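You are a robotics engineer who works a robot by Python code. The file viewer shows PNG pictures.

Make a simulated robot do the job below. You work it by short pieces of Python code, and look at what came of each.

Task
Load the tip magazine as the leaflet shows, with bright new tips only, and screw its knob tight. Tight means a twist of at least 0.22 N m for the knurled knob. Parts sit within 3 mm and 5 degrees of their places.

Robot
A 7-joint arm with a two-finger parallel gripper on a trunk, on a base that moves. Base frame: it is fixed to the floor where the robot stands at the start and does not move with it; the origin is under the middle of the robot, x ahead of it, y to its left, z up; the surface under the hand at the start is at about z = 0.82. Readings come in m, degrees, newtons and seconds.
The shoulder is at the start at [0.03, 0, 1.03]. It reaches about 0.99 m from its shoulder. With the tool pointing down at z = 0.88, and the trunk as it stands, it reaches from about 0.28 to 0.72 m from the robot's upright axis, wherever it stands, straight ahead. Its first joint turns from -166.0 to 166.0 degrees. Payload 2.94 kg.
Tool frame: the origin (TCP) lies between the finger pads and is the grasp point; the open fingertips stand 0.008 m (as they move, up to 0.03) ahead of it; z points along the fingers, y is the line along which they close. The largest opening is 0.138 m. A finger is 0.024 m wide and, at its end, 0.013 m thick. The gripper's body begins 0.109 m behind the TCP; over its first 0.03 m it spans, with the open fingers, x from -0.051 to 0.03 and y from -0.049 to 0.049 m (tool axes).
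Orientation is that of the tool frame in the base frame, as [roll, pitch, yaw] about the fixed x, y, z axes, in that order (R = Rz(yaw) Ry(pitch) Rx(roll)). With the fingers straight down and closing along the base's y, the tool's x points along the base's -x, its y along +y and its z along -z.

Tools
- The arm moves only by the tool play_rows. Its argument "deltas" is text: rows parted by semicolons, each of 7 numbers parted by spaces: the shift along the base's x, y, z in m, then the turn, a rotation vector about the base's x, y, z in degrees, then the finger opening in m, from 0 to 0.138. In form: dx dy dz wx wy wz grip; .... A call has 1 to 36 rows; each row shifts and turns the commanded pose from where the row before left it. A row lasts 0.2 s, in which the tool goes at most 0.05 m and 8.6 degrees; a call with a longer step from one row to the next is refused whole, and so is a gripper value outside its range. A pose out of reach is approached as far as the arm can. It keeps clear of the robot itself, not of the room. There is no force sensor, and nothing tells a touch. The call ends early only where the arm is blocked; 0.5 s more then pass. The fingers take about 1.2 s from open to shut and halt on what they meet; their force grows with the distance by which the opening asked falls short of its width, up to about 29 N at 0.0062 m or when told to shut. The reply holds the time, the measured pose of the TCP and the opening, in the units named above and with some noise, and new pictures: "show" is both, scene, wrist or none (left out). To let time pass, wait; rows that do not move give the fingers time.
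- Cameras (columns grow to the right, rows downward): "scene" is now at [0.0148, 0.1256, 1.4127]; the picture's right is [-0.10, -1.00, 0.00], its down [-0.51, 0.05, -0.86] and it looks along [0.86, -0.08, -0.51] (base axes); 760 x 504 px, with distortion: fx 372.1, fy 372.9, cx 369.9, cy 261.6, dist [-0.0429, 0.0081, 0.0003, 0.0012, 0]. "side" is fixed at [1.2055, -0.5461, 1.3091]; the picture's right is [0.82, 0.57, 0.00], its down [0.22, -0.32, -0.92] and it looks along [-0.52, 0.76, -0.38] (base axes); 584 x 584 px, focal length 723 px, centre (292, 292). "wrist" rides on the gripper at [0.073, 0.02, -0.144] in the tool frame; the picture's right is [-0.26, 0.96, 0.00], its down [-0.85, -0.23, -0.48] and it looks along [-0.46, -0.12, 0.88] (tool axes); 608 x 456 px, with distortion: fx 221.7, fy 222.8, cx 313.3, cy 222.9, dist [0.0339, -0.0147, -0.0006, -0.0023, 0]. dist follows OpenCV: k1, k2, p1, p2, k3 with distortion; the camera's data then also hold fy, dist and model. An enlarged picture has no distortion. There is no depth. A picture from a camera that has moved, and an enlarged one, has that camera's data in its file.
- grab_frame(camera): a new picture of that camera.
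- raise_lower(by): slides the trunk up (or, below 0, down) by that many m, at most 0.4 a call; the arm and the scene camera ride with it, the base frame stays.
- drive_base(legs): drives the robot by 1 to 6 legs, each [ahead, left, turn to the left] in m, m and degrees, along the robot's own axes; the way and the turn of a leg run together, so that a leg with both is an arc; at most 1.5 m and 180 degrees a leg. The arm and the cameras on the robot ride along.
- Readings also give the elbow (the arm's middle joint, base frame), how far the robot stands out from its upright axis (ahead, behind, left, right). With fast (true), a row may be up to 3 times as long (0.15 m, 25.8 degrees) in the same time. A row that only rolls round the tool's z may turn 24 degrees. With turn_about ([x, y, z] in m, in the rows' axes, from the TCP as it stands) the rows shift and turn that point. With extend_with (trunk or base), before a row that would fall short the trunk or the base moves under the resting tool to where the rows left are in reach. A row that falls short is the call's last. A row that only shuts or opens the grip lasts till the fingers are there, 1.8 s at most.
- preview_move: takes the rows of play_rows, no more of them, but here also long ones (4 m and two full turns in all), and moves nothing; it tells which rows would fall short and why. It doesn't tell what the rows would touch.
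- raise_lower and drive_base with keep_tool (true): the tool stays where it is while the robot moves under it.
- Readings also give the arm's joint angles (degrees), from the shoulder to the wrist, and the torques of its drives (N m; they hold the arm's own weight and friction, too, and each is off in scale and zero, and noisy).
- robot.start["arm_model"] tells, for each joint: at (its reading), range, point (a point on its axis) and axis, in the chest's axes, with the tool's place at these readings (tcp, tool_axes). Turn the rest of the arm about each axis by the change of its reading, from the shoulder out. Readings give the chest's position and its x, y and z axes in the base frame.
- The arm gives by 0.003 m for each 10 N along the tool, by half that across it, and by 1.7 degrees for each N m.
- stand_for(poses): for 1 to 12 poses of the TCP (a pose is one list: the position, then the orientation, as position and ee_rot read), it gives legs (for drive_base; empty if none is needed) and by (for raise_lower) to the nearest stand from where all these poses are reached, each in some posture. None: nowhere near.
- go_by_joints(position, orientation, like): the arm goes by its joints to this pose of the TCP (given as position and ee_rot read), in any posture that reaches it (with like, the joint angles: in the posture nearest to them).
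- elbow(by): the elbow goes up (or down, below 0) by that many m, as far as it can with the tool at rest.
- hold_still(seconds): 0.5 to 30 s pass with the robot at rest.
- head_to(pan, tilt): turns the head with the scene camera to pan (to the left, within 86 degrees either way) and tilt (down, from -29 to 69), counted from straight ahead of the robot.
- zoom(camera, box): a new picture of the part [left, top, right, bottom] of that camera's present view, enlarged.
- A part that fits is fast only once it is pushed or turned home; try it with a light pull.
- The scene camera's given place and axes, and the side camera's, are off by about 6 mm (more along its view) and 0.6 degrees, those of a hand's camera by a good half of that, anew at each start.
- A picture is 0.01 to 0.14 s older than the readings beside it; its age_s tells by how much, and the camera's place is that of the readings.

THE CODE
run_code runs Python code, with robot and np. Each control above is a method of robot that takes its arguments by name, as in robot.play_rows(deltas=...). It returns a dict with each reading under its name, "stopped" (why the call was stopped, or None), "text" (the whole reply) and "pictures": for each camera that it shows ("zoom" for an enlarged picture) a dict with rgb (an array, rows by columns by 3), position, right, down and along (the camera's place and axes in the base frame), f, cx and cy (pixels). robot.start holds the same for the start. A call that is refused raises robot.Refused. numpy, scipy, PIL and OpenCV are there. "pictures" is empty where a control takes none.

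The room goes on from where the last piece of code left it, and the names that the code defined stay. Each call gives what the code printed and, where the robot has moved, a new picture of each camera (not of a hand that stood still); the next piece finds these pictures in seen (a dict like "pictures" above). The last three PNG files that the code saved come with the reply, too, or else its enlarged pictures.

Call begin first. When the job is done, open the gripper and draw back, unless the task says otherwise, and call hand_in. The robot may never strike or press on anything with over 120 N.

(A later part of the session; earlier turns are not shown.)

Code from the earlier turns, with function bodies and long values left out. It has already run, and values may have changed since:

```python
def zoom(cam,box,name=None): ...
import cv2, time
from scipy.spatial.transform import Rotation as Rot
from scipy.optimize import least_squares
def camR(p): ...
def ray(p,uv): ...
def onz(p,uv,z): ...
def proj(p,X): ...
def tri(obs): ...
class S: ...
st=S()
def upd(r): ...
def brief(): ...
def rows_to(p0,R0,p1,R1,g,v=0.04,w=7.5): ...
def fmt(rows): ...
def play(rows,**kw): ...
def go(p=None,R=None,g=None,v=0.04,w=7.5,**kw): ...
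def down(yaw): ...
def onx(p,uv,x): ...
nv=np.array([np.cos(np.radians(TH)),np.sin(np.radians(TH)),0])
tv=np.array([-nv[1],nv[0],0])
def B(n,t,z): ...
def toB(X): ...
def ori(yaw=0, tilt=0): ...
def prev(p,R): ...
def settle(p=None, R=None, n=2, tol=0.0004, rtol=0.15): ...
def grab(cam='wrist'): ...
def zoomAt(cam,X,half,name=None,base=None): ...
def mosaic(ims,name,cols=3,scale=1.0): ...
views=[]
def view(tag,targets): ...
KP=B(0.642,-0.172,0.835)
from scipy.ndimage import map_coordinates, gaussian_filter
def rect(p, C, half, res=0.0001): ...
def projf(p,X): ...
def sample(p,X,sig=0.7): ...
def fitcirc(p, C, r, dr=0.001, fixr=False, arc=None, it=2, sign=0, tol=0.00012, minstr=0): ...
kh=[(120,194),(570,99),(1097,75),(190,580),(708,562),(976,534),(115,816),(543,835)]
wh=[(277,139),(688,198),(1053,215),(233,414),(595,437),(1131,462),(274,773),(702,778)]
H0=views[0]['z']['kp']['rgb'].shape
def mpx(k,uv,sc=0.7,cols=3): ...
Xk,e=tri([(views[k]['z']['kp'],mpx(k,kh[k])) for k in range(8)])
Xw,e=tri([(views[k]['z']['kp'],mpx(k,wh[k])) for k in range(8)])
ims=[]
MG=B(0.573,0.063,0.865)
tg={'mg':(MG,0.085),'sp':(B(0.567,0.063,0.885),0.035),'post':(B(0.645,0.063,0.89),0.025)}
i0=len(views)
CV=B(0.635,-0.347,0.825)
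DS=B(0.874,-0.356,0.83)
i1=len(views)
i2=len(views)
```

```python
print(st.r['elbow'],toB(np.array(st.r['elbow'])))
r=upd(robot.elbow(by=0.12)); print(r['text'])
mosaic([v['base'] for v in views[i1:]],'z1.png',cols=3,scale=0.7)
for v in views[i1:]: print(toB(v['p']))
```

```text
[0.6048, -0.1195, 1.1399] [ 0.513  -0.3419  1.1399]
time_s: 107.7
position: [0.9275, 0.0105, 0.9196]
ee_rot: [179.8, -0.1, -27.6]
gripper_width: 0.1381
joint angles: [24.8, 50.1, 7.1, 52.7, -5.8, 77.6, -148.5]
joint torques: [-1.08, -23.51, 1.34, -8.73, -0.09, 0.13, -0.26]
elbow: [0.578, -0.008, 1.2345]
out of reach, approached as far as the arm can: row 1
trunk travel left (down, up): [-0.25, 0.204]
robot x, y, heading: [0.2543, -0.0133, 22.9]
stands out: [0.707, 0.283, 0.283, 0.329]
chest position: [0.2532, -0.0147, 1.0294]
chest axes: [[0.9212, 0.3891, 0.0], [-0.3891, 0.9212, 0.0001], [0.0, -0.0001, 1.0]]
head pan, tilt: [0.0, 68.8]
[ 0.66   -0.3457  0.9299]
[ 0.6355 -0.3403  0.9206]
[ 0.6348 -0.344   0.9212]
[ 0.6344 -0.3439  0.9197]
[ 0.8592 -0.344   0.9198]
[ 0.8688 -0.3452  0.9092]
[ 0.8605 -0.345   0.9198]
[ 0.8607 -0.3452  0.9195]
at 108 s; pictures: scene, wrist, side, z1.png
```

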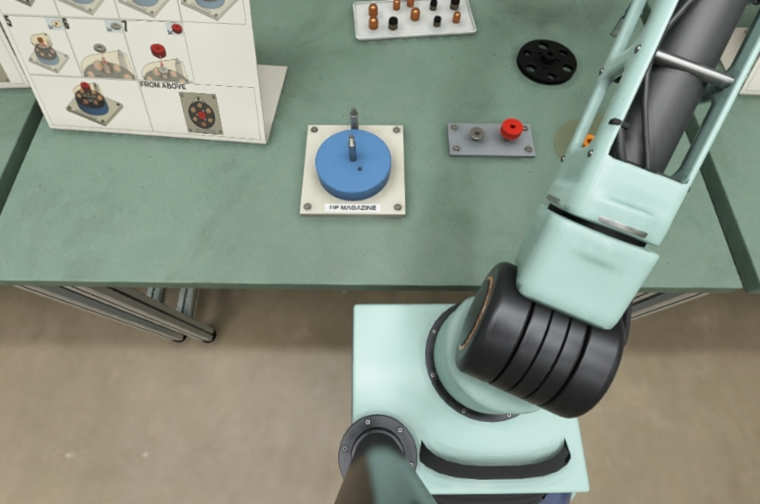

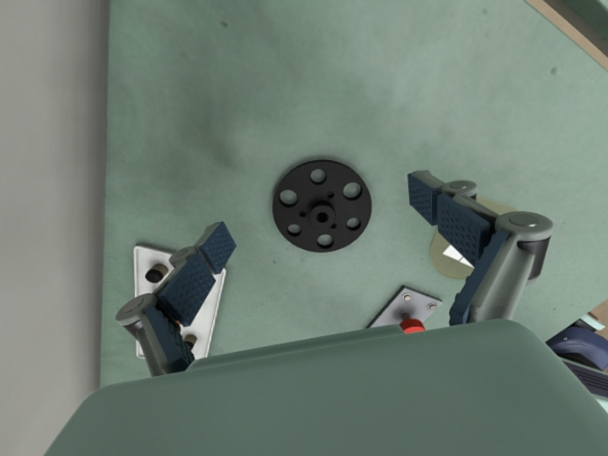

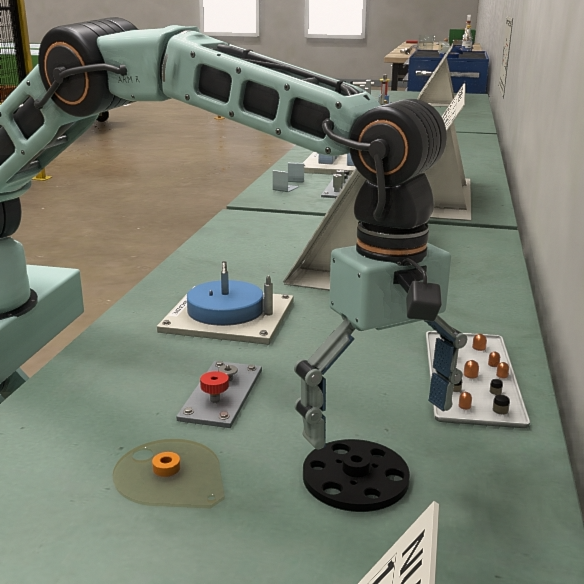

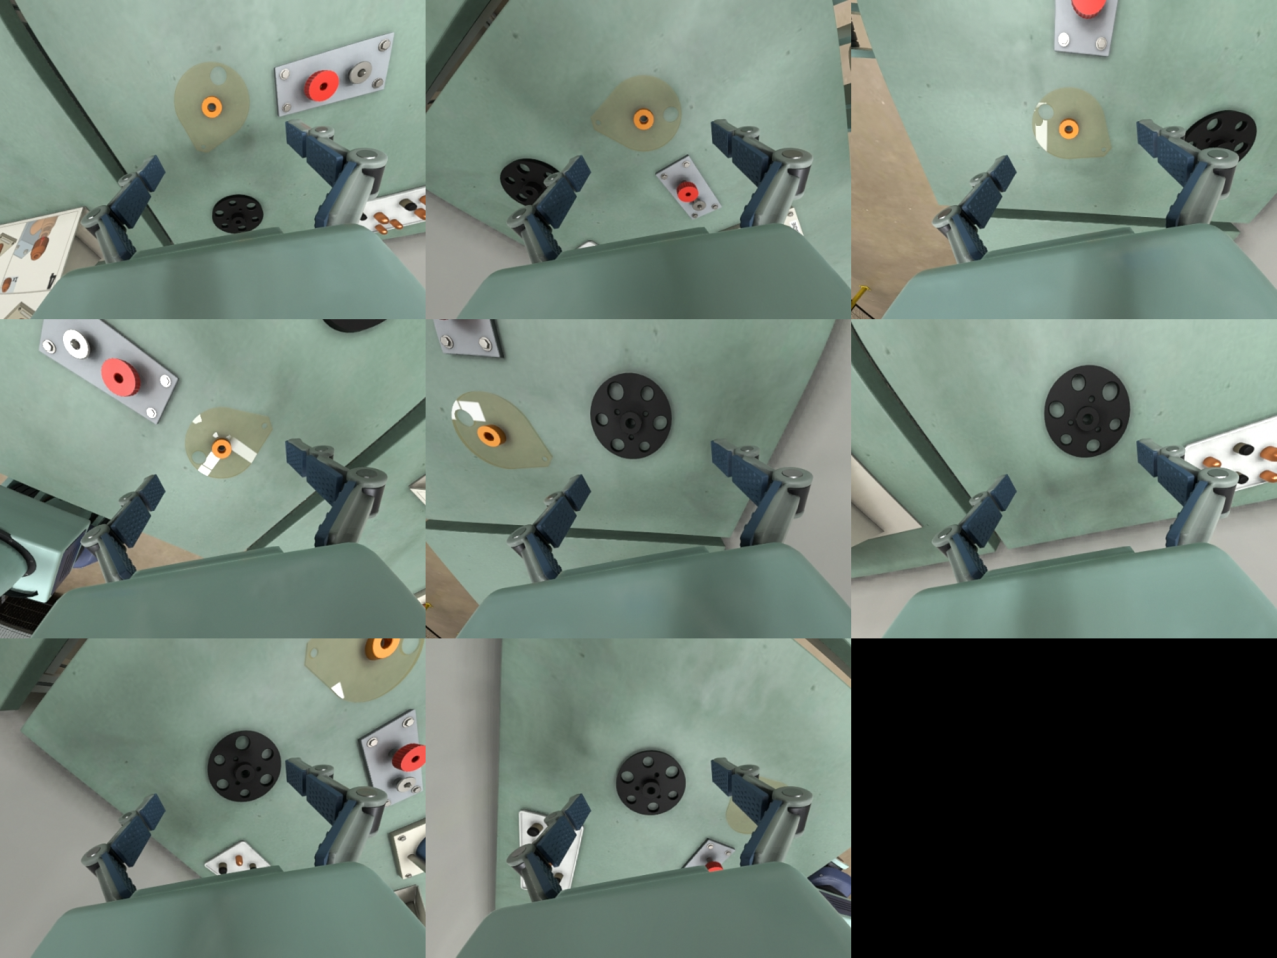

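```python
for k,uv in [(0,(238/0.7,214/0.7))]:
    print('disc in first cover view',toB(onz(views[i1]['base'],uv,0.83)))
print('disc now',toB(onz(seen['wrist'],(322,207),0.825)))
DS=onz(seen['wrist'],(322,207),0.825)
i3=len(views)
d=toB(DS)
for yaw,tilt,n,t,z in [(130,0,d[0],d[1],0.90),(60,0,d[0],d[1],0.90),(0,0,d[0],d[1],0.90),(-70,0,d[0],d[1],0.90)]:
    go(B(n,t,z),ori(yaw,tilt)); v=view('ds2',{'ds':(DS,0.07),'hub':(DS+[0,0,0.01],0.03)}); print(yaw,tilt,toB(st.p)-toB(st.cp),(st.R*st.cR.inv()).as_rotvec(degrees=True),st.q)
def gam(im,g=0.55): return (255*(im/255.)**g).astype(np.uint8)
mosaic([gam(v['z']['ds']['rgb']) for v in views[i3:]],'z1.png',cols=2)
i4=len(views)
TR=B(0.957,-0.055,0.825)
go(B(0.85,-0.25,0.95),ori(0,10))
for yaw,tilt,n,t,z in [(-20,18,0.94,-0.10,0.92),(0,20,0.95,-0.05,0.91),(25,20,0.94,0.0,0.92)]:
    go(B(n,t,z),ori(yaw,tilt)); v=view('tr',{'tr':(TR,0.10),'l':(TR+0.06*tv,0.045),'m':(TR,0.045),'r':(TR-0.06*tv,0.045)}); print(yaw,tilt,toB(st.p)-toB(st.cp),(st.R*st.cR.inv()).as_rotvec(degrees=True),st.q)
mosaic([v['z']['tr'] for v in views[i4:]],'z2.png',cols=2)
```

```text
disc in first cover view [ 0.8672 -0.3585  0.83  ]
disc now [ 0.8369 -0.3192  0.825 ]
130 0 [-0.0004  0.001   0.0011] [-0.3122  0.0501 -0.1003] [  24.4   44.5    7.5   66.2   -5.9   69.8 -146.4]
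60 0 [ 0.     -0.0002 -0.    ] [ 0.0133  0.0991 -0.3   ] [ 17.   44.5  -5.9  66.1   4.4  69.6 -82.1]
0 0 [ 0.      0.0001 -0.0003] [-0.  -0.  -0.3] [  9.7  45.6 -19.4  66.4  14.6  70.3 -27.8]
-70 0 [0.0014 0.0012 0.0003] [-0.0063 -0.1413 -0.0999] [  2.9  47.8 -32.4  66.5  24.7  72.   36.6]
-20 18 [ 0.001   0.0019 -0.0016] [ 0.2809  0.1121 -0.0075] [-17.3  44.1 -24.8  69.4  13.4  52.7  15.4]
0 20 [-0.      0.0013 -0.0012] [ 0.5103 -0.006  -0.0282] [-16.   43.4 -18.5  71.5  15.6  47.1  -3.6]
25 20 [0.0001 0.0001 0.001 ] [ 0.2843 -0.1342 -0.2656] [-11.1  41.5  -8.1  71.1  15.5  49.4 -26.7]
at 125 s; pictures: scene, wrist, side, z1.png, z2.png
```

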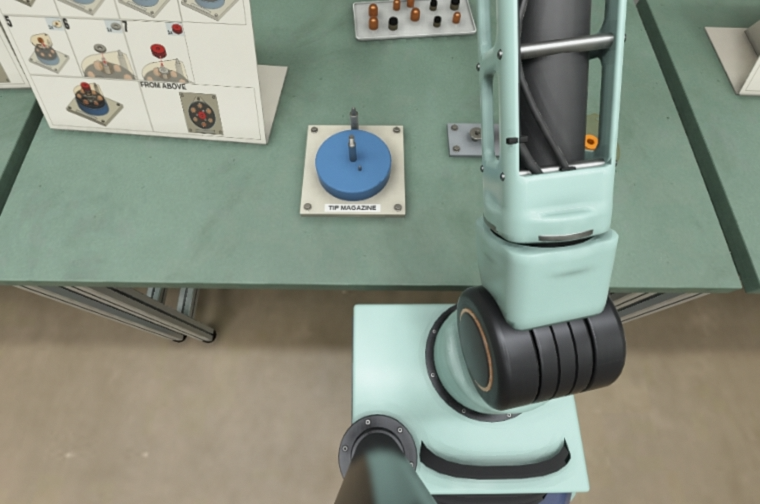

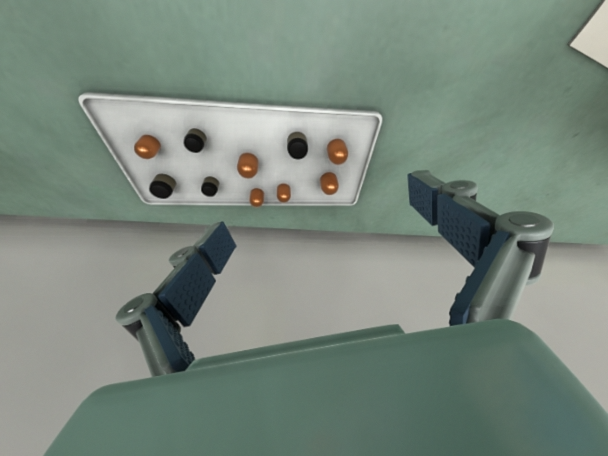

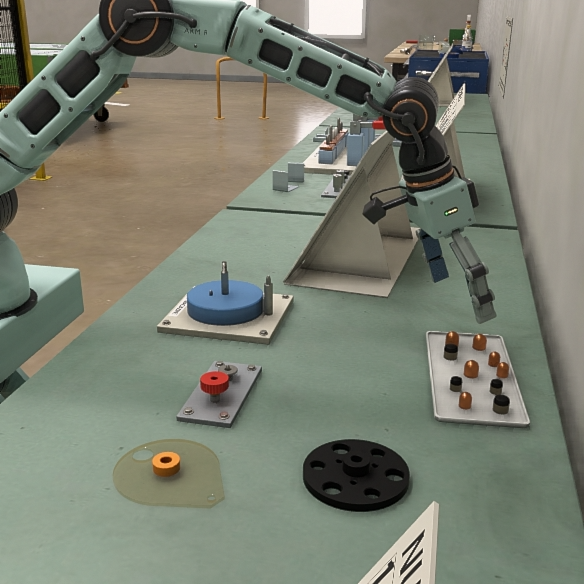

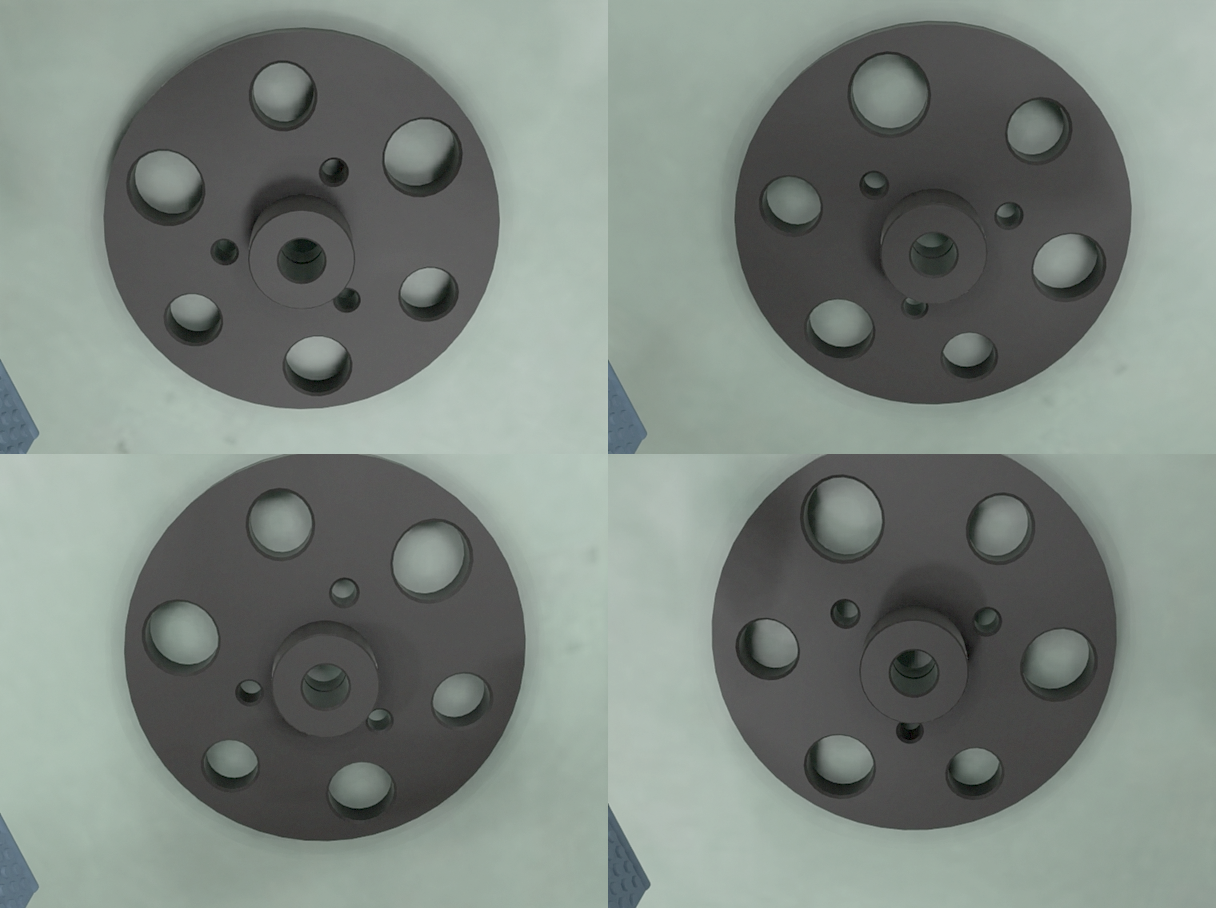

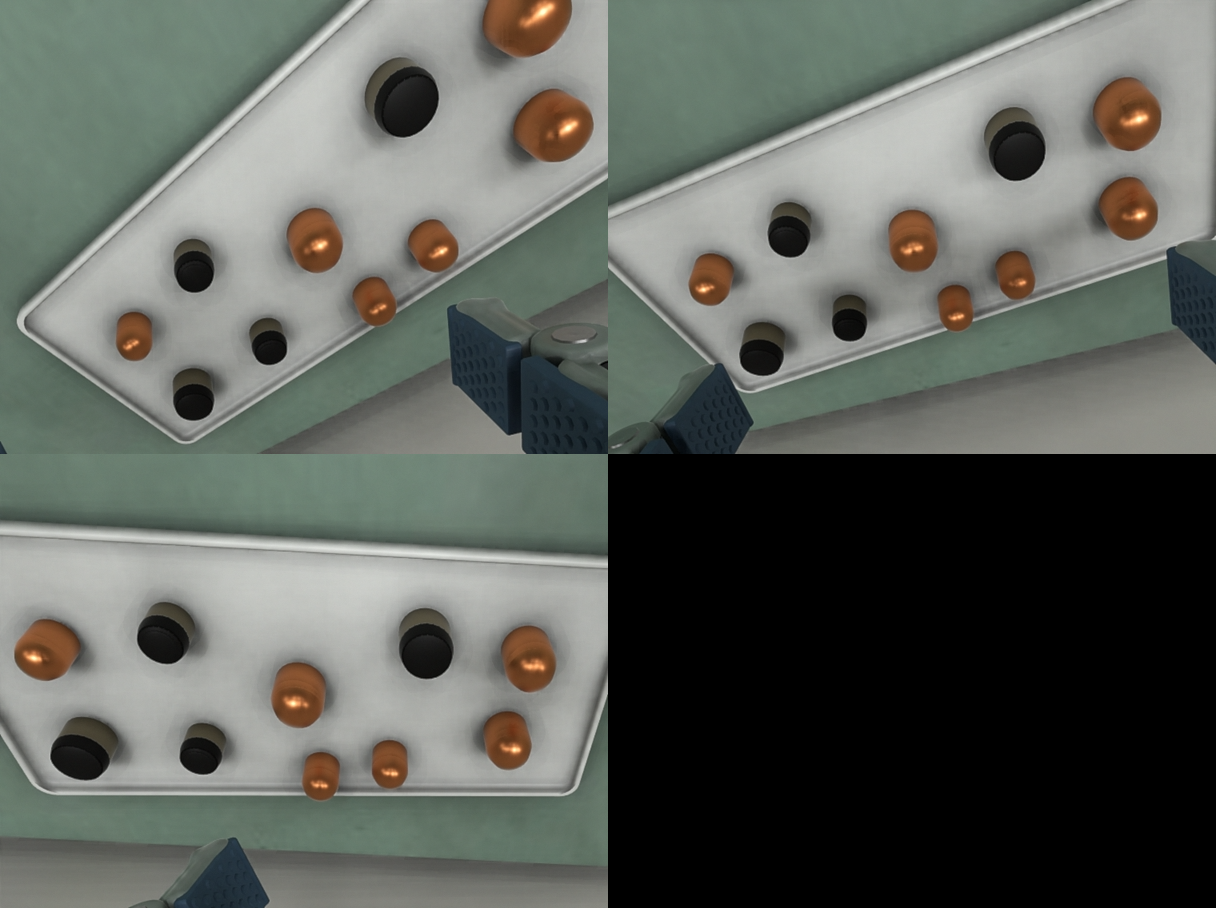

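```python
OBS=[]  # (view idx, pic, name, uv, r_angular)
def addobs(k,key,name,uv0,z,r,dr=0.001,verbose=True,**kw):
    p=views[k]['z'][key] if key!='base' else views[k]['base']
    C=onz(p,uv0,z); f=fitcirc(p,C,r,dr,**kw)
    if f is None: print(k,name,'fail'); return None
    dist=np.linalg.norm(f['C']-p['position'])
    if verbose: print(k,name,toB(f['C']),'r %.5f frac %.2f'%(f['r'],f['frac']))
    OBS.append(dict(k=k,p=p,name=name,uv=f['uv'],ra=f['r']/dist,frac=f['frac']))
    return f
for k in range(8):
    addobs(k,'kp','knobrim',mpx(k,kh[k]),0.855,0.018,0.0012,tol=0.00025)
for k in range(8):
    addobs(k,'kp','washrim',mpx(k,wh[k]),0.8376,0.0129,0.001)
sp=[(223,209),(635,217),(1049,195),(242,514),(661,490),(1094,565)]
X,e=tri([(views[i0+k]['z']['sp'],mpx(k,sp[k])) for k in range(6)]);print(toB(X),np.round(e,4))
for k in range(6): addobs(i0+k,'sp','sptop',mpx(k,sp[k]),X[2],0.003,0.0008)
cvh=[(292,216),(917,215),(295,689),(916,693)]
X,e=tri([(views[i1+k]['z']['cv'],mpx(k,cvh[k],1,2)) for k in range(4)]);print(toB(X),np.round(e,4))
for k in range(4): addobs(i1+k,'cv','cvhub',mpx(k,cvh[k],1,2),X[2],0.0145,0.0015,tol=0.0002)
dh=[(301,260),(933,254),(325,687),(914,673)]
X,e=tri([(views[i3+k]['z']['ds'],mpx(k,dh[k],1,2)) for k in range(4)]);print(toB(X),np.round(e,4))
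for k in range(4): addobs(i3+k,'ds','dshole',mpx(k,dh[k],1,2),X[2],0.0066,0.001,tol=0.0002)
```

```text
0 knobrim [ 0.641 -0.205  0.855] r 0.01792 frac 1.20
1 knobrim [ 0.6396 -0.206   0.855 ] r 0.01792 frac 1.16
2 knobrim [ 0.6401 -0.2071  0.855 ] r 0.01794 frac 1.36
3 knobrim [ 0.6428 -0.2062  0.855 ] r 0.01801 frac 1.15
4 knobrim [ 0.6416 -0.2087  0.855 ] r 0.01803 frac 1.15
5 knobrim [ 0.6434 -0.2054  0.855 ] r 0.01801 frac 1.23
6 knobrim [ 0.6399 -0.206   0.855 ] r 0.01810 frac 1.23
7 knobrim [ 0.6409 -0.2064  0.855 ] r 0.01805 frac 1.30
0 washrim [ 0.6411 -0.1476  0.8376] r 0.01275 frac 1.01
1 washrim [ 0.6395 -0.1487  0.8376] r 0.01273 frac 1.01
2 washrim [ 0.6403 -0.1501  0.8376] r 0.01272 frac 0.98
3 washrim [ 0.6431 -0.1487  0.8376] r 0.01282 frac 0.90
4 washrim [ 0.6418 -0.1511  0.8376] r 0.01283 frac 1.00
5 washrim [ 0.6432 -0.1476  0.8376] r 0.01333 frac 0.85
6 washrim [ 0.6401 -0.1481  0.8376] r 0.01289 frac 1.00
7 washrim [ 0.6409 -0.1485  0.8376] r 0.01284 frac 1.00
[0.5736 0.0637 0.9105] [0.0006 0.0014 0.0024 0.001  0.0026 0.0016]
8 sptop [0.5733 0.0643 0.9105] r 0.00306 frac 1.06
9 sptop [0.5724 0.0647 0.9105] r 0.00305 frac 1.02
10 sptop [0.5712 0.0628 0.9105] r 0.00307 frac 1.05
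11 sptop [0.5746 0.0634 0.9105] r 0.00306 frac 1.06
12 sptop [0.5759 0.0623 0.9105] r 0.00307 frac 1.07
13 sptop [0.575  0.0654 0.9105] r 0.00306 frac 0.95
[ 0.6316 -0.35    0.8265] [0.0011 0.0011 0.0008 0.0014]
14 cvhub [ 0.631  -0.3497  0.8265] r 0.01548 frac 0.72
15 cvhub [ 0.6314 -0.3489  0.8265] r 0.01542 frac 0.68
16 cvhub [ 0.6322 -0.3509  0.8265] r 0.01545 frac 0.95
17 cvhub [ 0.6321 -0.3512  0.8265] r 0.01526 frac 0.53
[ 0.836  -0.3127  0.8379] [0.0013 0.0011 0.0005 0.0013]
22 dshole [ 0.8349 -0.3135  0.8379] r 0.00717 frac 1.01
23 dshole [ 0.8353 -0.3118  0.8379] r 0.00722 frac 1.02
24 dshole [ 0.8366 -0.3127  0.8379] r 0.00723 frac 1.03
25 dshole [ 0.8371 -0.3126  0.8379] r 0.00717 frac 1.01
at 125 s; pictures: none, as the robot has not moved
```

```python
OBS=[o for o in OBS if not (o['k']==5 and o['name']=='washrim')]
bol={0:{'b_fr':(37,39),'b_bl':(365,245),'b_br':(143,301)},1:{'b_br':(447,151),'b_bl':(623,297)},2:{'b_bl':(908,209),'b_fl':(1143,263),'b_fr':(1237,40)},3:{'b_fr':(73,543),'b_br':(311,599),'b_bl':(407,359)},4:{'b_fl':(460,423),'b_fr':(626,610),'b_br':(838,477)},5:{'b_fr':(875,341),'b_br':(991,579),'b_bl':(1199,527)}}
B2={}
for k in bol:
    for n,uv in bol[k].items():
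        X=toB(onz(views[i0+k]['z']['mg'],mpx(k,uv),0.828)); nm='b_'+('b' if X[0]>0.573 else 'f')+('l' if X[1]>0.063 else 'r')
        B2.setdefault(nm,[]).append((k,uv))
for n,l in B2.items():
    X,e=tri([(views[i0+k]['z']['mg'],mpx(k,uv)) for k,uv in l]); print(n,toB(X),np.round(e,4))
    for k,uv in l: addobs(i0+k,'mg',n,mpx(k,uv),X[2]-0.002,0.0075,0.0015,tol=0.0002)
for k in range(6):
    p=views[i0+k]['z']['mg']
    o=[o for o in OBS if o['k']==i0+k and o['name']=='sptop'][0]
    Xs=onz(o['p'],o['uv'],0.9105); Xs[2]=0.856
    addobs(i0+k,'mg','blue',projf(p,Xs)[0],0.856,0.0605,0.003,tol=0.00025)
```

```text
b_fr [ 0.4981 -0.0119  0.8229] [0.0012 0.0035 0.001  0.0028 0.0018]
8 b_fr [ 0.4969 -0.0121  0.8209] r 0.00671 frac 0.88
10 b_fr [ 0.4938 -0.0125  0.8209] r 0.00674 frac 0.93
11 b_fr [ 0.4985 -0.0133  0.8209] r 0.00682 frac 0.66
12 b_fr [ 0.4994 -0.0139  0.8209] r 0.00665 frac 0.57
13 b_fr [ 0.4995 -0.0109  0.8209] r 0.00722 frac 1.02
b_bl [0.6589 0.1396 0.8246] [0.0006 0.0009 0.0029 0.0019 0.0019]
8 b_bl [0.6595 0.1401 0.8226] r 0.00714 frac 0.83
9 b_bl [0.6582 0.1404 0.8226] r 0.00723 frac 0.83
10 b_bl [0.6571 0.1382 0.8226] r 0.00723 frac 0.82
11 b_bl [0.6615 0.1395 0.8226] r 0.00715 frac 0.98
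13 b_bl [0.6618 0.1414 0.8226] r 0.00701 frac 0.62
b_br [ 0.6607 -0.0117  0.8228] [0.0015 0.0022 0.0011 0.0026 0.0012]
8 b_br [ 0.6596 -0.0121  0.8208] r 0.00717 frac 0.82
9 b_br [ 0.659  -0.011   0.8208] r 0.00714 frac 0.94
11 b_br [ 0.6615 -0.0132  0.8208] r 0.00729 frac 0.78
12 b_br [ 0.6624 -0.0146  0.8208] r 0.00728 frac 0.97
13 b_br [ 0.6627 -0.0109  0.8208] r 0.00732 frac 0.62
b_fl [0.4965 0.1394 0.8197] [0.0022 0.0022]
10 b_fl [0.4934 0.1419 0.8177] r 0.00675 frac 0.77
12 b_fl [0.4979 0.139  0.8177] r 0.00680 frac 0.88
8 blue [0.572 0.065 0.856] r 0.06240 frac 0.54
9 blue [0.5711 0.0629 0.856 ] r 0.06236 frac 0.51
10 blue [0.572  0.0607 0.856 ] r 0.06221 frac 0.47
11 blue [0.5745 0.0651 0.856 ] r 0.06258 frac 0.72
12 blue [0.5772 0.0634 0.856 ] r 0.06240 frac 0.82
13 blue [0.5718 0.0656 0.856 ] r 0.06232 frac 0.48
at 125 s; pictures: none, as the robot has not moved
```

```python
CAL=dict(dt=np.zeros(3),dr=np.zeros(3))
def corr(p,cal=None,dp=None,dR=None,piv=None):
    cal=cal or CAL
    R=camR(p); pos=np.array(p['position'])+R@cal['dt']; R=R@Rot.from_rotvec(cal['dr']).as_matrix()
    if dp is not None:
        M=Rot.from_rotvec(dR).as_matrix(); pos=piv+M@(pos-piv)+dp; R=M@R
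    q=dict(p); q.update(position=pos,right=R[:,0],down=R[:,1],along=R[:,2]); return q
def BA(OBS,sp=0.0005,sr=np.radians(0.12),usecmd=False,verbose=True):
    names=sorted(set(o['name'] for o in OBS)); ks=sorted(set(o['k'] for o in OBS))
    X0=[];r0=[]
    for n in names:
        oo=[o for o in OBS if o['name']==n]; X,e=tri([(o['p'],o['uv']) for o in oo]); X0.append(X)
        r0.append(np.mean([o['ra']*np.linalg.norm(X-o['p']['position']) for o in oo]))
    nn=len(names)
    x0=np.r_[np.zeros(6),np.ravel(X0),r0,np.zeros(6*len(ks))]
    def unpack(x): return dict(dt=x[:3],dr=x[3:6]),x[6:6+3*nn].reshape(-1,3),x[6+3*nn:6+4*nn],x[6+4*nn:].reshape(-1,6)
    pri=np.zeros((len(ks),6))
    if usecmd:
        for j,k in enumerate(ks):
            v=views[k]; pri[j]=np.r_[v['cp']-v['p'],(v['cR']*v['R'].inv()).as_rotvec()]*usecmd
    def res(x):
        cal,X,rr,N=unpack(x); out=[]
        for o in OBS:
            j=ks.index(o['k']); i=names.index(o['name'])
            q=corr(o['p'],cal,N[j,:3],N[j,3:],views[o['k']]['p'])
            d=np.linalg.norm(X[i]-q['position'])
            s=o.get('s',0.00007)
            out+=list((projf(q,X[i])[0]-o['uv'])/q['f']*d/s)+[(o['ra']*d-rr[i])/s]
        return np.r_[out,((N-pri)[:,:3]/sp).ravel(),((N-pri)[:,3:]/sr).ravel(),x[:3]/0.004,x[3:6]/np.radians(0.4)]
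    s=least_squares(res,x0,loss='soft_l1',f_scale=2,x_scale=1e-3)
    cal,X,rr,N=unpack(s.x)
    cov=np.linalg.inv(s.jac.T@s.jac); sd_=np.sqrt(np.diag(cov))
    if verbose:
        print('cost',s.cost,'dt',cal['dt'],sd_[:3],'dr',np.degrees(cal['dr']),np.degrees(sd_[3:6]))
        for i,n in enumerate(names): print(n,toB(X[i]),'r %.5f'%rr[i],sd_[6+3*i:9+3*i])
        print('rms noise',np.sqrt(((N-pri)**2).mean(0))[:3],np.degrees(np.sqrt(((N-pri)**2).mean(0))[3:]))
    return cal,dict(zip(names,X)),dict(zip(ks,N))
for o in OBS:
    o['s']=0.0005 if o['name'].startswith('b') else (0.0002 if o['name']=='cvhub' else 0.00007)
for uc in (0,0.5,1):
    print('usecmd',uc); out=BA(OBS,usecmd=uc)
```

```text
usecmd 0
cost 24.559165008710558 dt [-0.0007  0.0006  0.0009] [0.0005 0.0008 0.002 ] dr [-0.3445 -0.1669  0.0299] [0.1598 0.1693 0.2747]
b_bl [0.6572 0.1361 0.8321] r 0.00691 [0.0009 0.0013 0.0022]
b_br [ 0.6566 -0.0106  0.8323] r 0.00695 [0.0012 0.0007 0.0022]
b_fl [0.5007 0.1365 0.8332] r 0.00642 [0.0016 0.001  0.0026]
b_fr [ 0.5    -0.0099  0.8329] r 0.00653 [0.0008 0.0011 0.0021]
blue [0.5736 0.0631 0.8572] r 0.06208 [0.0004 0.0003 0.0018]
cvhub [ 0.6316 -0.35    0.8358] r 0.01480 [0.0003 0.0004 0.0019]
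dshole [ 0.8361 -0.3132  0.8441] r 0.00698 [0.0003 0.0003 0.0015]
knobrim [ 0.6409 -0.2059  0.8615] r 0.01745 [0.0003 0.0004 0.0012]
sptop [0.5736 0.0631 0.9156] r 0.00298 [0.0003 0.0003 0.0012]
washrim [ 0.6412 -0.1501  0.8443] r 0.01242 [0.0003 0.0003 0.0014]
rms noise [0.0005 0.0004 0.0003] [0.0254 0.0246 0.0256]
usecmd 0.5
cost 27.705456610344417 dt [-0.0008  0.0008  0.001 ] [0.0005 0.0008 0.0021] dr [-0.3142 -0.1203 -0.008 ] [0.1613 0.1706 0.2768]
b_bl [0.6566 0.1361 0.8326] r 0.00689 [0.0009 0.0013 0.0022]
b_br [ 0.6562 -0.0099  0.8333] r 0.00691 [0.0012 0.0007 0.0022]
b_fl [0.501  0.1359 0.8343] r 0.00637 [0.0016 0.001  0.0026]
b_fr [ 0.5004 -0.0096  0.8338] r 0.00650 [0.0008 0.0011 0.002 ]
blue [0.5736 0.0632 0.8578] r 0.06180 [0.0004 0.0003 0.0018]
cvhub [ 0.6317 -0.3502  0.8364] r 0.01474 [0.0003 0.0003 0.002 ]
dshole [ 0.836  -0.3136  0.8446] r 0.00695 [0.0003 0.0003 0.0016]
knobrim [ 0.6408 -0.2056  0.861 ] r 0.01743 [0.0003 0.0004 0.0013]
sptop [0.5735 0.0633 0.916 ] r 0.00297 [0.0003 0.0003 0.0012]
washrim [ 0.641  -0.1499  0.8439] r 0.01241 [0.0003 0.0003 0.0014]
rms noise [0.0005 0.0004 0.0003] [0.0321 0.0294 0.0334]
usecmd 1
cost 48.2645008740702 dt [-0.0009  0.0011  0.0013] [0.0005 0.0009 0.0022] dr [-0.273  -0.088  -0.0245] [0.1646 0.1739 0.2829]
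b_bl [0.656  0.1361 0.8333] r 0.00686 [0.0009 0.0014 0.0024]
b_br [ 0.6558 -0.0091  0.8345] r 0.00687 [0.0013 0.0007 0.0024]
b_fl [0.5013 0.1354 0.8356] r 0.00633 [0.0016 0.001  0.0028]
b_fr [ 0.5009 -0.0093  0.835 ] r 0.00647 [0.0009 0.0012 0.0023]
blue [0.5735 0.0634 0.8587] r 0.06148 [0.0004 0.0004 0.0019]
cvhub [ 0.6317 -0.3503  0.8372] r 0.01468 [0.0003 0.0003 0.0021]
dshole [ 0.8358 -0.3139  0.8454] r 0.00692 [0.0004 0.0003 0.0018]
knobrim [ 0.6407 -0.2053  0.8608] r 0.01740 [0.0003 0.0004 0.0014]
sptop [0.5735 0.0635 0.9165] r 0.00295 [0.0003 0.0003 0.0014]
washrim [ 0.6408 -0.1497  0.8436] r 0.01239 [0.0003 0.0004 0.0016]
rms noise [0.0007 0.0006 0.0003] [0.0436 0.037  0.0509]
at 125 s; pictures: none, as the robot has not moved
```

```python
cal,PT,NZ=BA(OBS,usecmd=0.25,verbose=False); CAL.update(cal); print(cal)
for n in PT: print(n,toB(PT[n]))
def vp(k,key):
    p=views[k]['z'][key] if key!='base' else views[k]['base']
    if k in NZ: return corr(p,None,NZ[k][:3],NZ[k][3:],views[k]['p'])
    return corr(p)
# index pin, post
pin=[(162,95),(647,57),(1128,91),(161,477),(644,507),(1001,378)]
X,e=tri([(vp(i0+k,'sp'),mpx(k,pin[k])) for k in range(6)]);print('pin',toB(X),np.round(e,4)); PIN=X
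post=[(216,145),(643,145),(1072,141),(217,463),(653,457),(1068,454)]
X,e=tri([(vp(i0+k,'post'),mpx(k,post[k])) for k in range(6)]);print('post shoulder',toB(X),np.round(e,4)); POST=X
for k in range(6):
    f=fitcirc(vp(i0+k,'post'),X,0.007,0.001,tol=0.0002); print(toB(f['C']),f['r'],f['frac'])
sh=[(225,186),(630,187),(1048,160),(243,489),(668,463),(1085,516)]
X,e=tri([(vp(i0+k,'sp'),mpx(k,sh[k])) for k in range(6)]);print('spindle shoulder',toB(X),np.round(e,4))
for k in range(6):
    f=fitcirc(vp(i0+k,'sp'),X,0.006,0.001,tol=0.0002); print(toB(f['C']),f['r'],f['frac'])
# disc holes
hs=[[(283,95),(422,157),(428,293),(317,365),(193,319),(166,187),(334,171),(225,251)],
    [(1039,130),(1069,267),(969,355),(840,329),(791,205),(889,93),(1009,215),(874,184)]]
for a,b in zip(*hs):
    X,e=tri([(vp(i3,'ds'),mpx(0,a,1,2)),(vp(i3+1,'ds'),mpx(1,b,1,2))]); d=toB(X-PT['dshole']); print(toB(X),np.round(e,4),np.hypot(*d[:2]),np.degrees(np.arctan2(d[1],d[0])))
```

```text
{'dt': array([-0.0008,  0.0007,  0.0009]), 'dr': array([-0.0058, -0.0025,  0.0002])}
b_bl [0.6569 0.1361 0.8323]
b_br [ 0.6564 -0.0102  0.8328]
b_fl [0.5008 0.1362 0.8337]
b_fr [ 0.5002 -0.0098  0.8334]
blue [0.5736 0.0632 0.8575]
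cvhub [ 0.6316 -0.3501  0.8361]
dshole [ 0.836  -0.3134  0.8444]
knobrim [ 0.6408 -0.2058  0.8612]
sptop [0.5735 0.0632 0.9158]
washrim [ 0.6411 -0.15    0.8441]
pin [0.5536 0.0516 0.8631] [0.0001 0.0002 0.0001 0.0003 0.0003 0.0001]
post shoulder [0.6458 0.0629 0.8848] [0.0003 0.0004 0.0003 0.0002 0.0001 0.0002]
[0.6457 0.063  0.8848] 0.0069401662822523484 0.9416666666666667
[0.6456 0.063  0.8848] 0.0069229712992481 0.9916666666666667
[0.6457 0.0627 0.8848] 0.006756724510113006 1.1
[0.6459 0.063  0.8848] 0.0068845326114414206 1.1166666666666667
[0.6458 0.063  0.8848] 0.006752186358405774 1.15
[0.6455 0.063  0.8848] 0.006991376328949347 1.025
spindle shoulder [0.5735 0.0632 0.8963] [0.0005 0.0002 0.0002 0.0002 0.0001 0.0002]
[0.5739 0.0631 0.8963] 0.005998953894680614 1.0583333333333333
[0.5739 0.0637 0.8963] 0.0060345379886401216 1.1666666666666667
[0.5733 0.0638 0.8963] 0.006028500070200723 1.0333333333333334
[0.5736 0.0628 0.8963] 0.0060255642605951615 1.125
[0.5733 0.0629 0.8963] 0.006014241419173928 1.0666666666666667
[0.5745 0.0631 0.8963] 0.006007818175740916 1.225
[ 0.8247 -0.2992  0.68  ] [0.0353 0.0353] 0.018135467929412168 128.74207580340527
[ 0.8179 -0.3405  0.9135] [0.0293 0.0293] 0.0325740179591807 -123.73667348738213
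[ 0.8241 -0.3338  0.9271] [0.0129 0.0129] 0.023617914005375634 -120.24780790202536
[ 0.838  -0.3339  0.9285] [0.0061 0.0061] 0.02060709113615294 -84.60164730017064
[ 0.8458 -0.3423  0.9204] [0.024 0.024] 0.030556402780071407 -71.27190258224935
[ 0.8438 -0.3403  0.8653] [0.0358 0.0358] 0.027979447930538113 -73.78230208027288
[ 0.8252 -0.3105  0.7971] [0.019 0.019] 0.011208003822854045 165.3047931015908
[ 0.8457 -0.3232  0.8425] [0.019 0.019] 0.01373115433636417 -45.29175165908995
at 125 s; pictures: none, as the robot has not moved
```

```python
C=PT['dshole'].copy(); C[2]=0.829
mosaic([gam(rect(vp(i3+k,'ds'),C,0.065,0.00025)) for k in range(4)],'z1.png',cols=2)
C=PT['cvhub'].copy(); C[2]=0.823
mosaic([rect(vp(i1+k,'cv'),C,0.09,0.00035) for k in range(4)],'z2.png',cols=2)
```

```text
at 125 s; pictures: z1.png, z2.png
```

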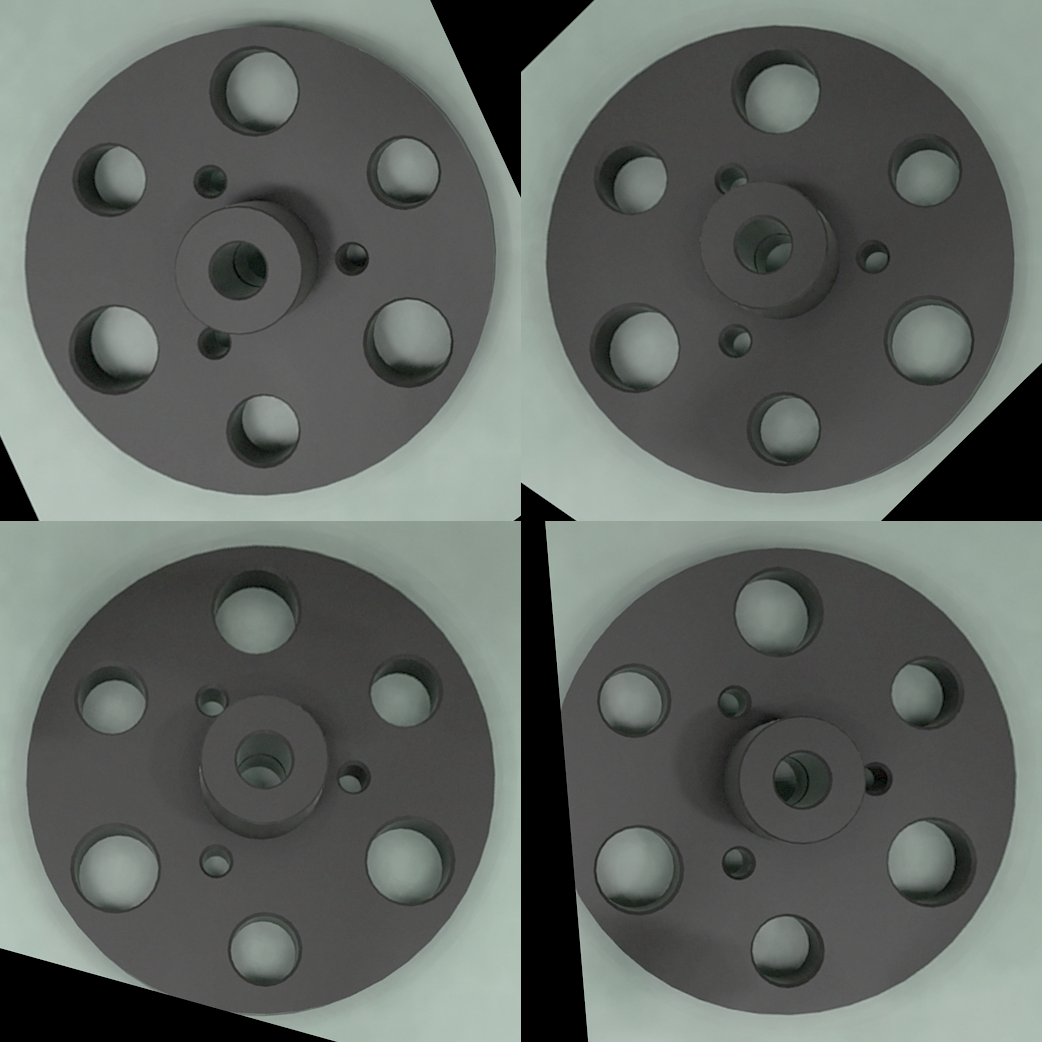

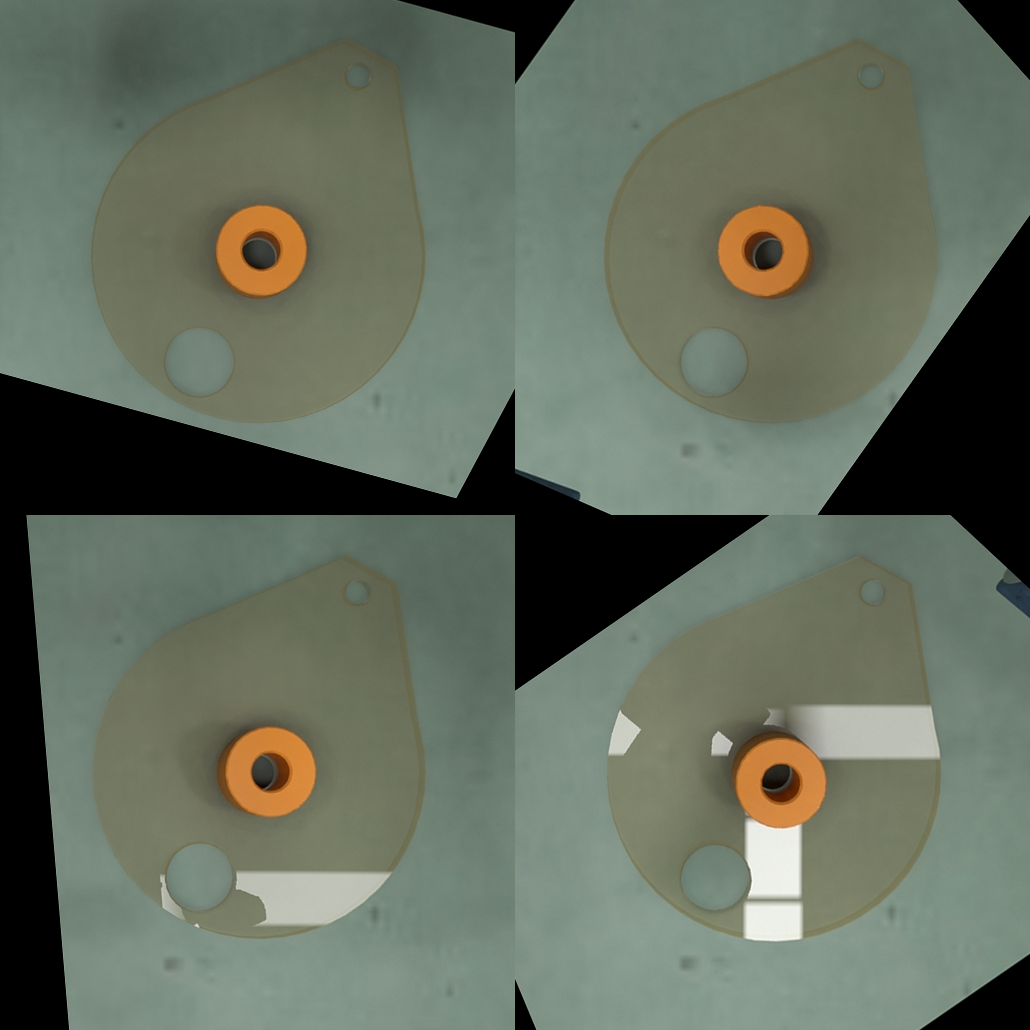

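```python
def pol(C,r,a,z=None):
    X=np.array(C,float)+r*(np.cos(np.radians(a))*nv+np.sin(np.radians(a))*tv)
    if z is not None: X[2]=z
    return X
def multifit(pics,X,r,dr=0.0008,**kw):
    obs=[];rs=[]
    for p in pics:
        f=fitcirc(p,X,r,dr,**kw)
        if f is not None and f['frac']>0.35: obs.append((p,f['uv'])); rs.append(f['r'])
    Y,e=tri(obs); return Y,np.mean(rs),np.round(np.array(e)*1e3,2)
pics=[vp(i3+k,'ds') for k in range(4)]
for a,r,rh in [(1,0.042,0.011),(121,0.042,0.011),(241,0.042,0.011),(61,0.042,0.009),(181,0.042,0.009),(301,0.042,0.009),(31.5,0.023,0.0042),(151,0.023,0.0042),(271,0.023,0.0042),(0,0,0.0585)]:
    Y,rr,e=multifit(pics,pol(PT['dshole'],r,a,0.829),rh,tol=0.00018); d=toB(Y-PT['dshole']); print(a,toB(Y),'r %.4f'%rr,e,'%.4f %.2f'%(np.hypot(*d[:2]),np.degrees(np.arctan2(d[1],d[0]))))
print(multifit([vp(i3+k,'hub') for k in range(4)],PT['dshole'],0.015,tol=0.00018))
pics=[vp(i1+k,'cv') for k in range(4)]
for r,a,rh in [(0.0725,-29,0.0045),(0.042,151,0.012)]:
    Y,rr,e=multifit(pics,pol(PT['cvhub'],r,a,0.823),rh,0.001,tol=0.00018); d=toB(Y-PT['cvhub']); print(a,toB(Y),'r %.4f'%rr,e,'%.4f %.2f'%(np.hypot(*d[:2]),np.degrees(np.arctan2(d[1],d[0]))))
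go(B(0.80,-0.15,0.95),ori(0,10))
go(B(0.76,-0.20,0.91),ori(-45,0))
FG={}
for g in [0.138,0.06,0.045,0.035,0.03,0.022,0.016,0.0]:
    go(g=g); upd(robot.hold_still(seconds=0.5))
    tip=st.p+st.R.apply([0,0,0.015])
    FG[g]=dict(w=st.w,p=st.p.copy(),R=st.R,wz=zoomAt('wrist',tip,max(0.03,g*0.5)),sz=zoomAt('side',tip,0.05),wb=grab('wrist'))
    print(g,st.w,toB(st.p))
mosaic([FG[g]['wz'] for g in FG],'z1.png',cols=3,scale=0.7)
mosaic([FG[g]['sz'] for g in FG],'z2.png',cols=3,scale=0.7)
```

```text
1 [ 0.878  -0.3123  0.83  ] r 0.0108 [0.24 0.25 0.07 0.17] 0.0420 1.48
121 [ 0.814  -0.2774  0.8308] r 0.0112 [0.05 0.13 0.09 0.04] 0.0422 121.43
241 [ 0.8158 -0.3505  0.8303] r 0.0113 [0.12 0.08 0.09 0.21] 0.0422 -118.63
61 [ 0.8562 -0.2764  0.8295] r 0.0086 [0.04 0.04 0.13 0.09] 0.0421 61.38
181 [ 0.7938 -0.3144  0.8306] r 0.0093 [0.09 0.05 0.03 0.12] 0.0422 -178.61
301 [ 0.8579 -0.3494  0.8298] r 0.0088 [0.19 0.07 0.15 0.22] 0.0422 -58.80
31.5 [ 0.8557 -0.3013  0.8299] r 0.0041 [0.14 0.28 0.45 0.18] 0.0231 31.66
151 [ 0.8157 -0.3024  0.8303] r 0.0043 [0.04 0.02 0.04 0.02] 0.0231 151.47
271 [ 0.8366 -0.3365  0.8301] r 0.0043 [0.05 0.04 0.03 0.04] 0.0231 -88.51
0 [ 0.836  -0.3134  0.8301] r 0.0585 [0.04 0.03 0.06 0.04] 0.0000 93.79
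(array([0.8923, 0.0304, 0.8447]), np.float64(0.014563230608965355), array([0.13, 0.08, 0.13, 0.06]))
-29 [ 0.6946 -0.3849  0.8248] r 0.0043 [0.36 0.18 0.32 0.07] 0.0719 -28.92
151 [ 0.595  -0.3298  0.8237] r 0.0118 [0.08 0.14 0.53 0.48] 0.0419 150.97
0.138 0.1381 [ 0.7602 -0.1993  0.9091]
0.06 0.0601 [ 0.7602 -0.1994  0.9092]
0.045 0.0449 [ 0.7602 -0.1994  0.9092]
0.035 0.0346 [ 0.7602 -0.1994  0.9092]
0.03 0.0301 [ 0.7602 -0.1994  0.9092]
0.022 0.0222 [ 0.7602 -0.1994  0.9092]
0.016 0.016 [ 0.7602 -0.1994  0.9092]
0.0 0.0 [ 0.7602 -0.1994  0.9092]
at 137 s; pictures: scene, wrist, side, z1.png, z2.png
```

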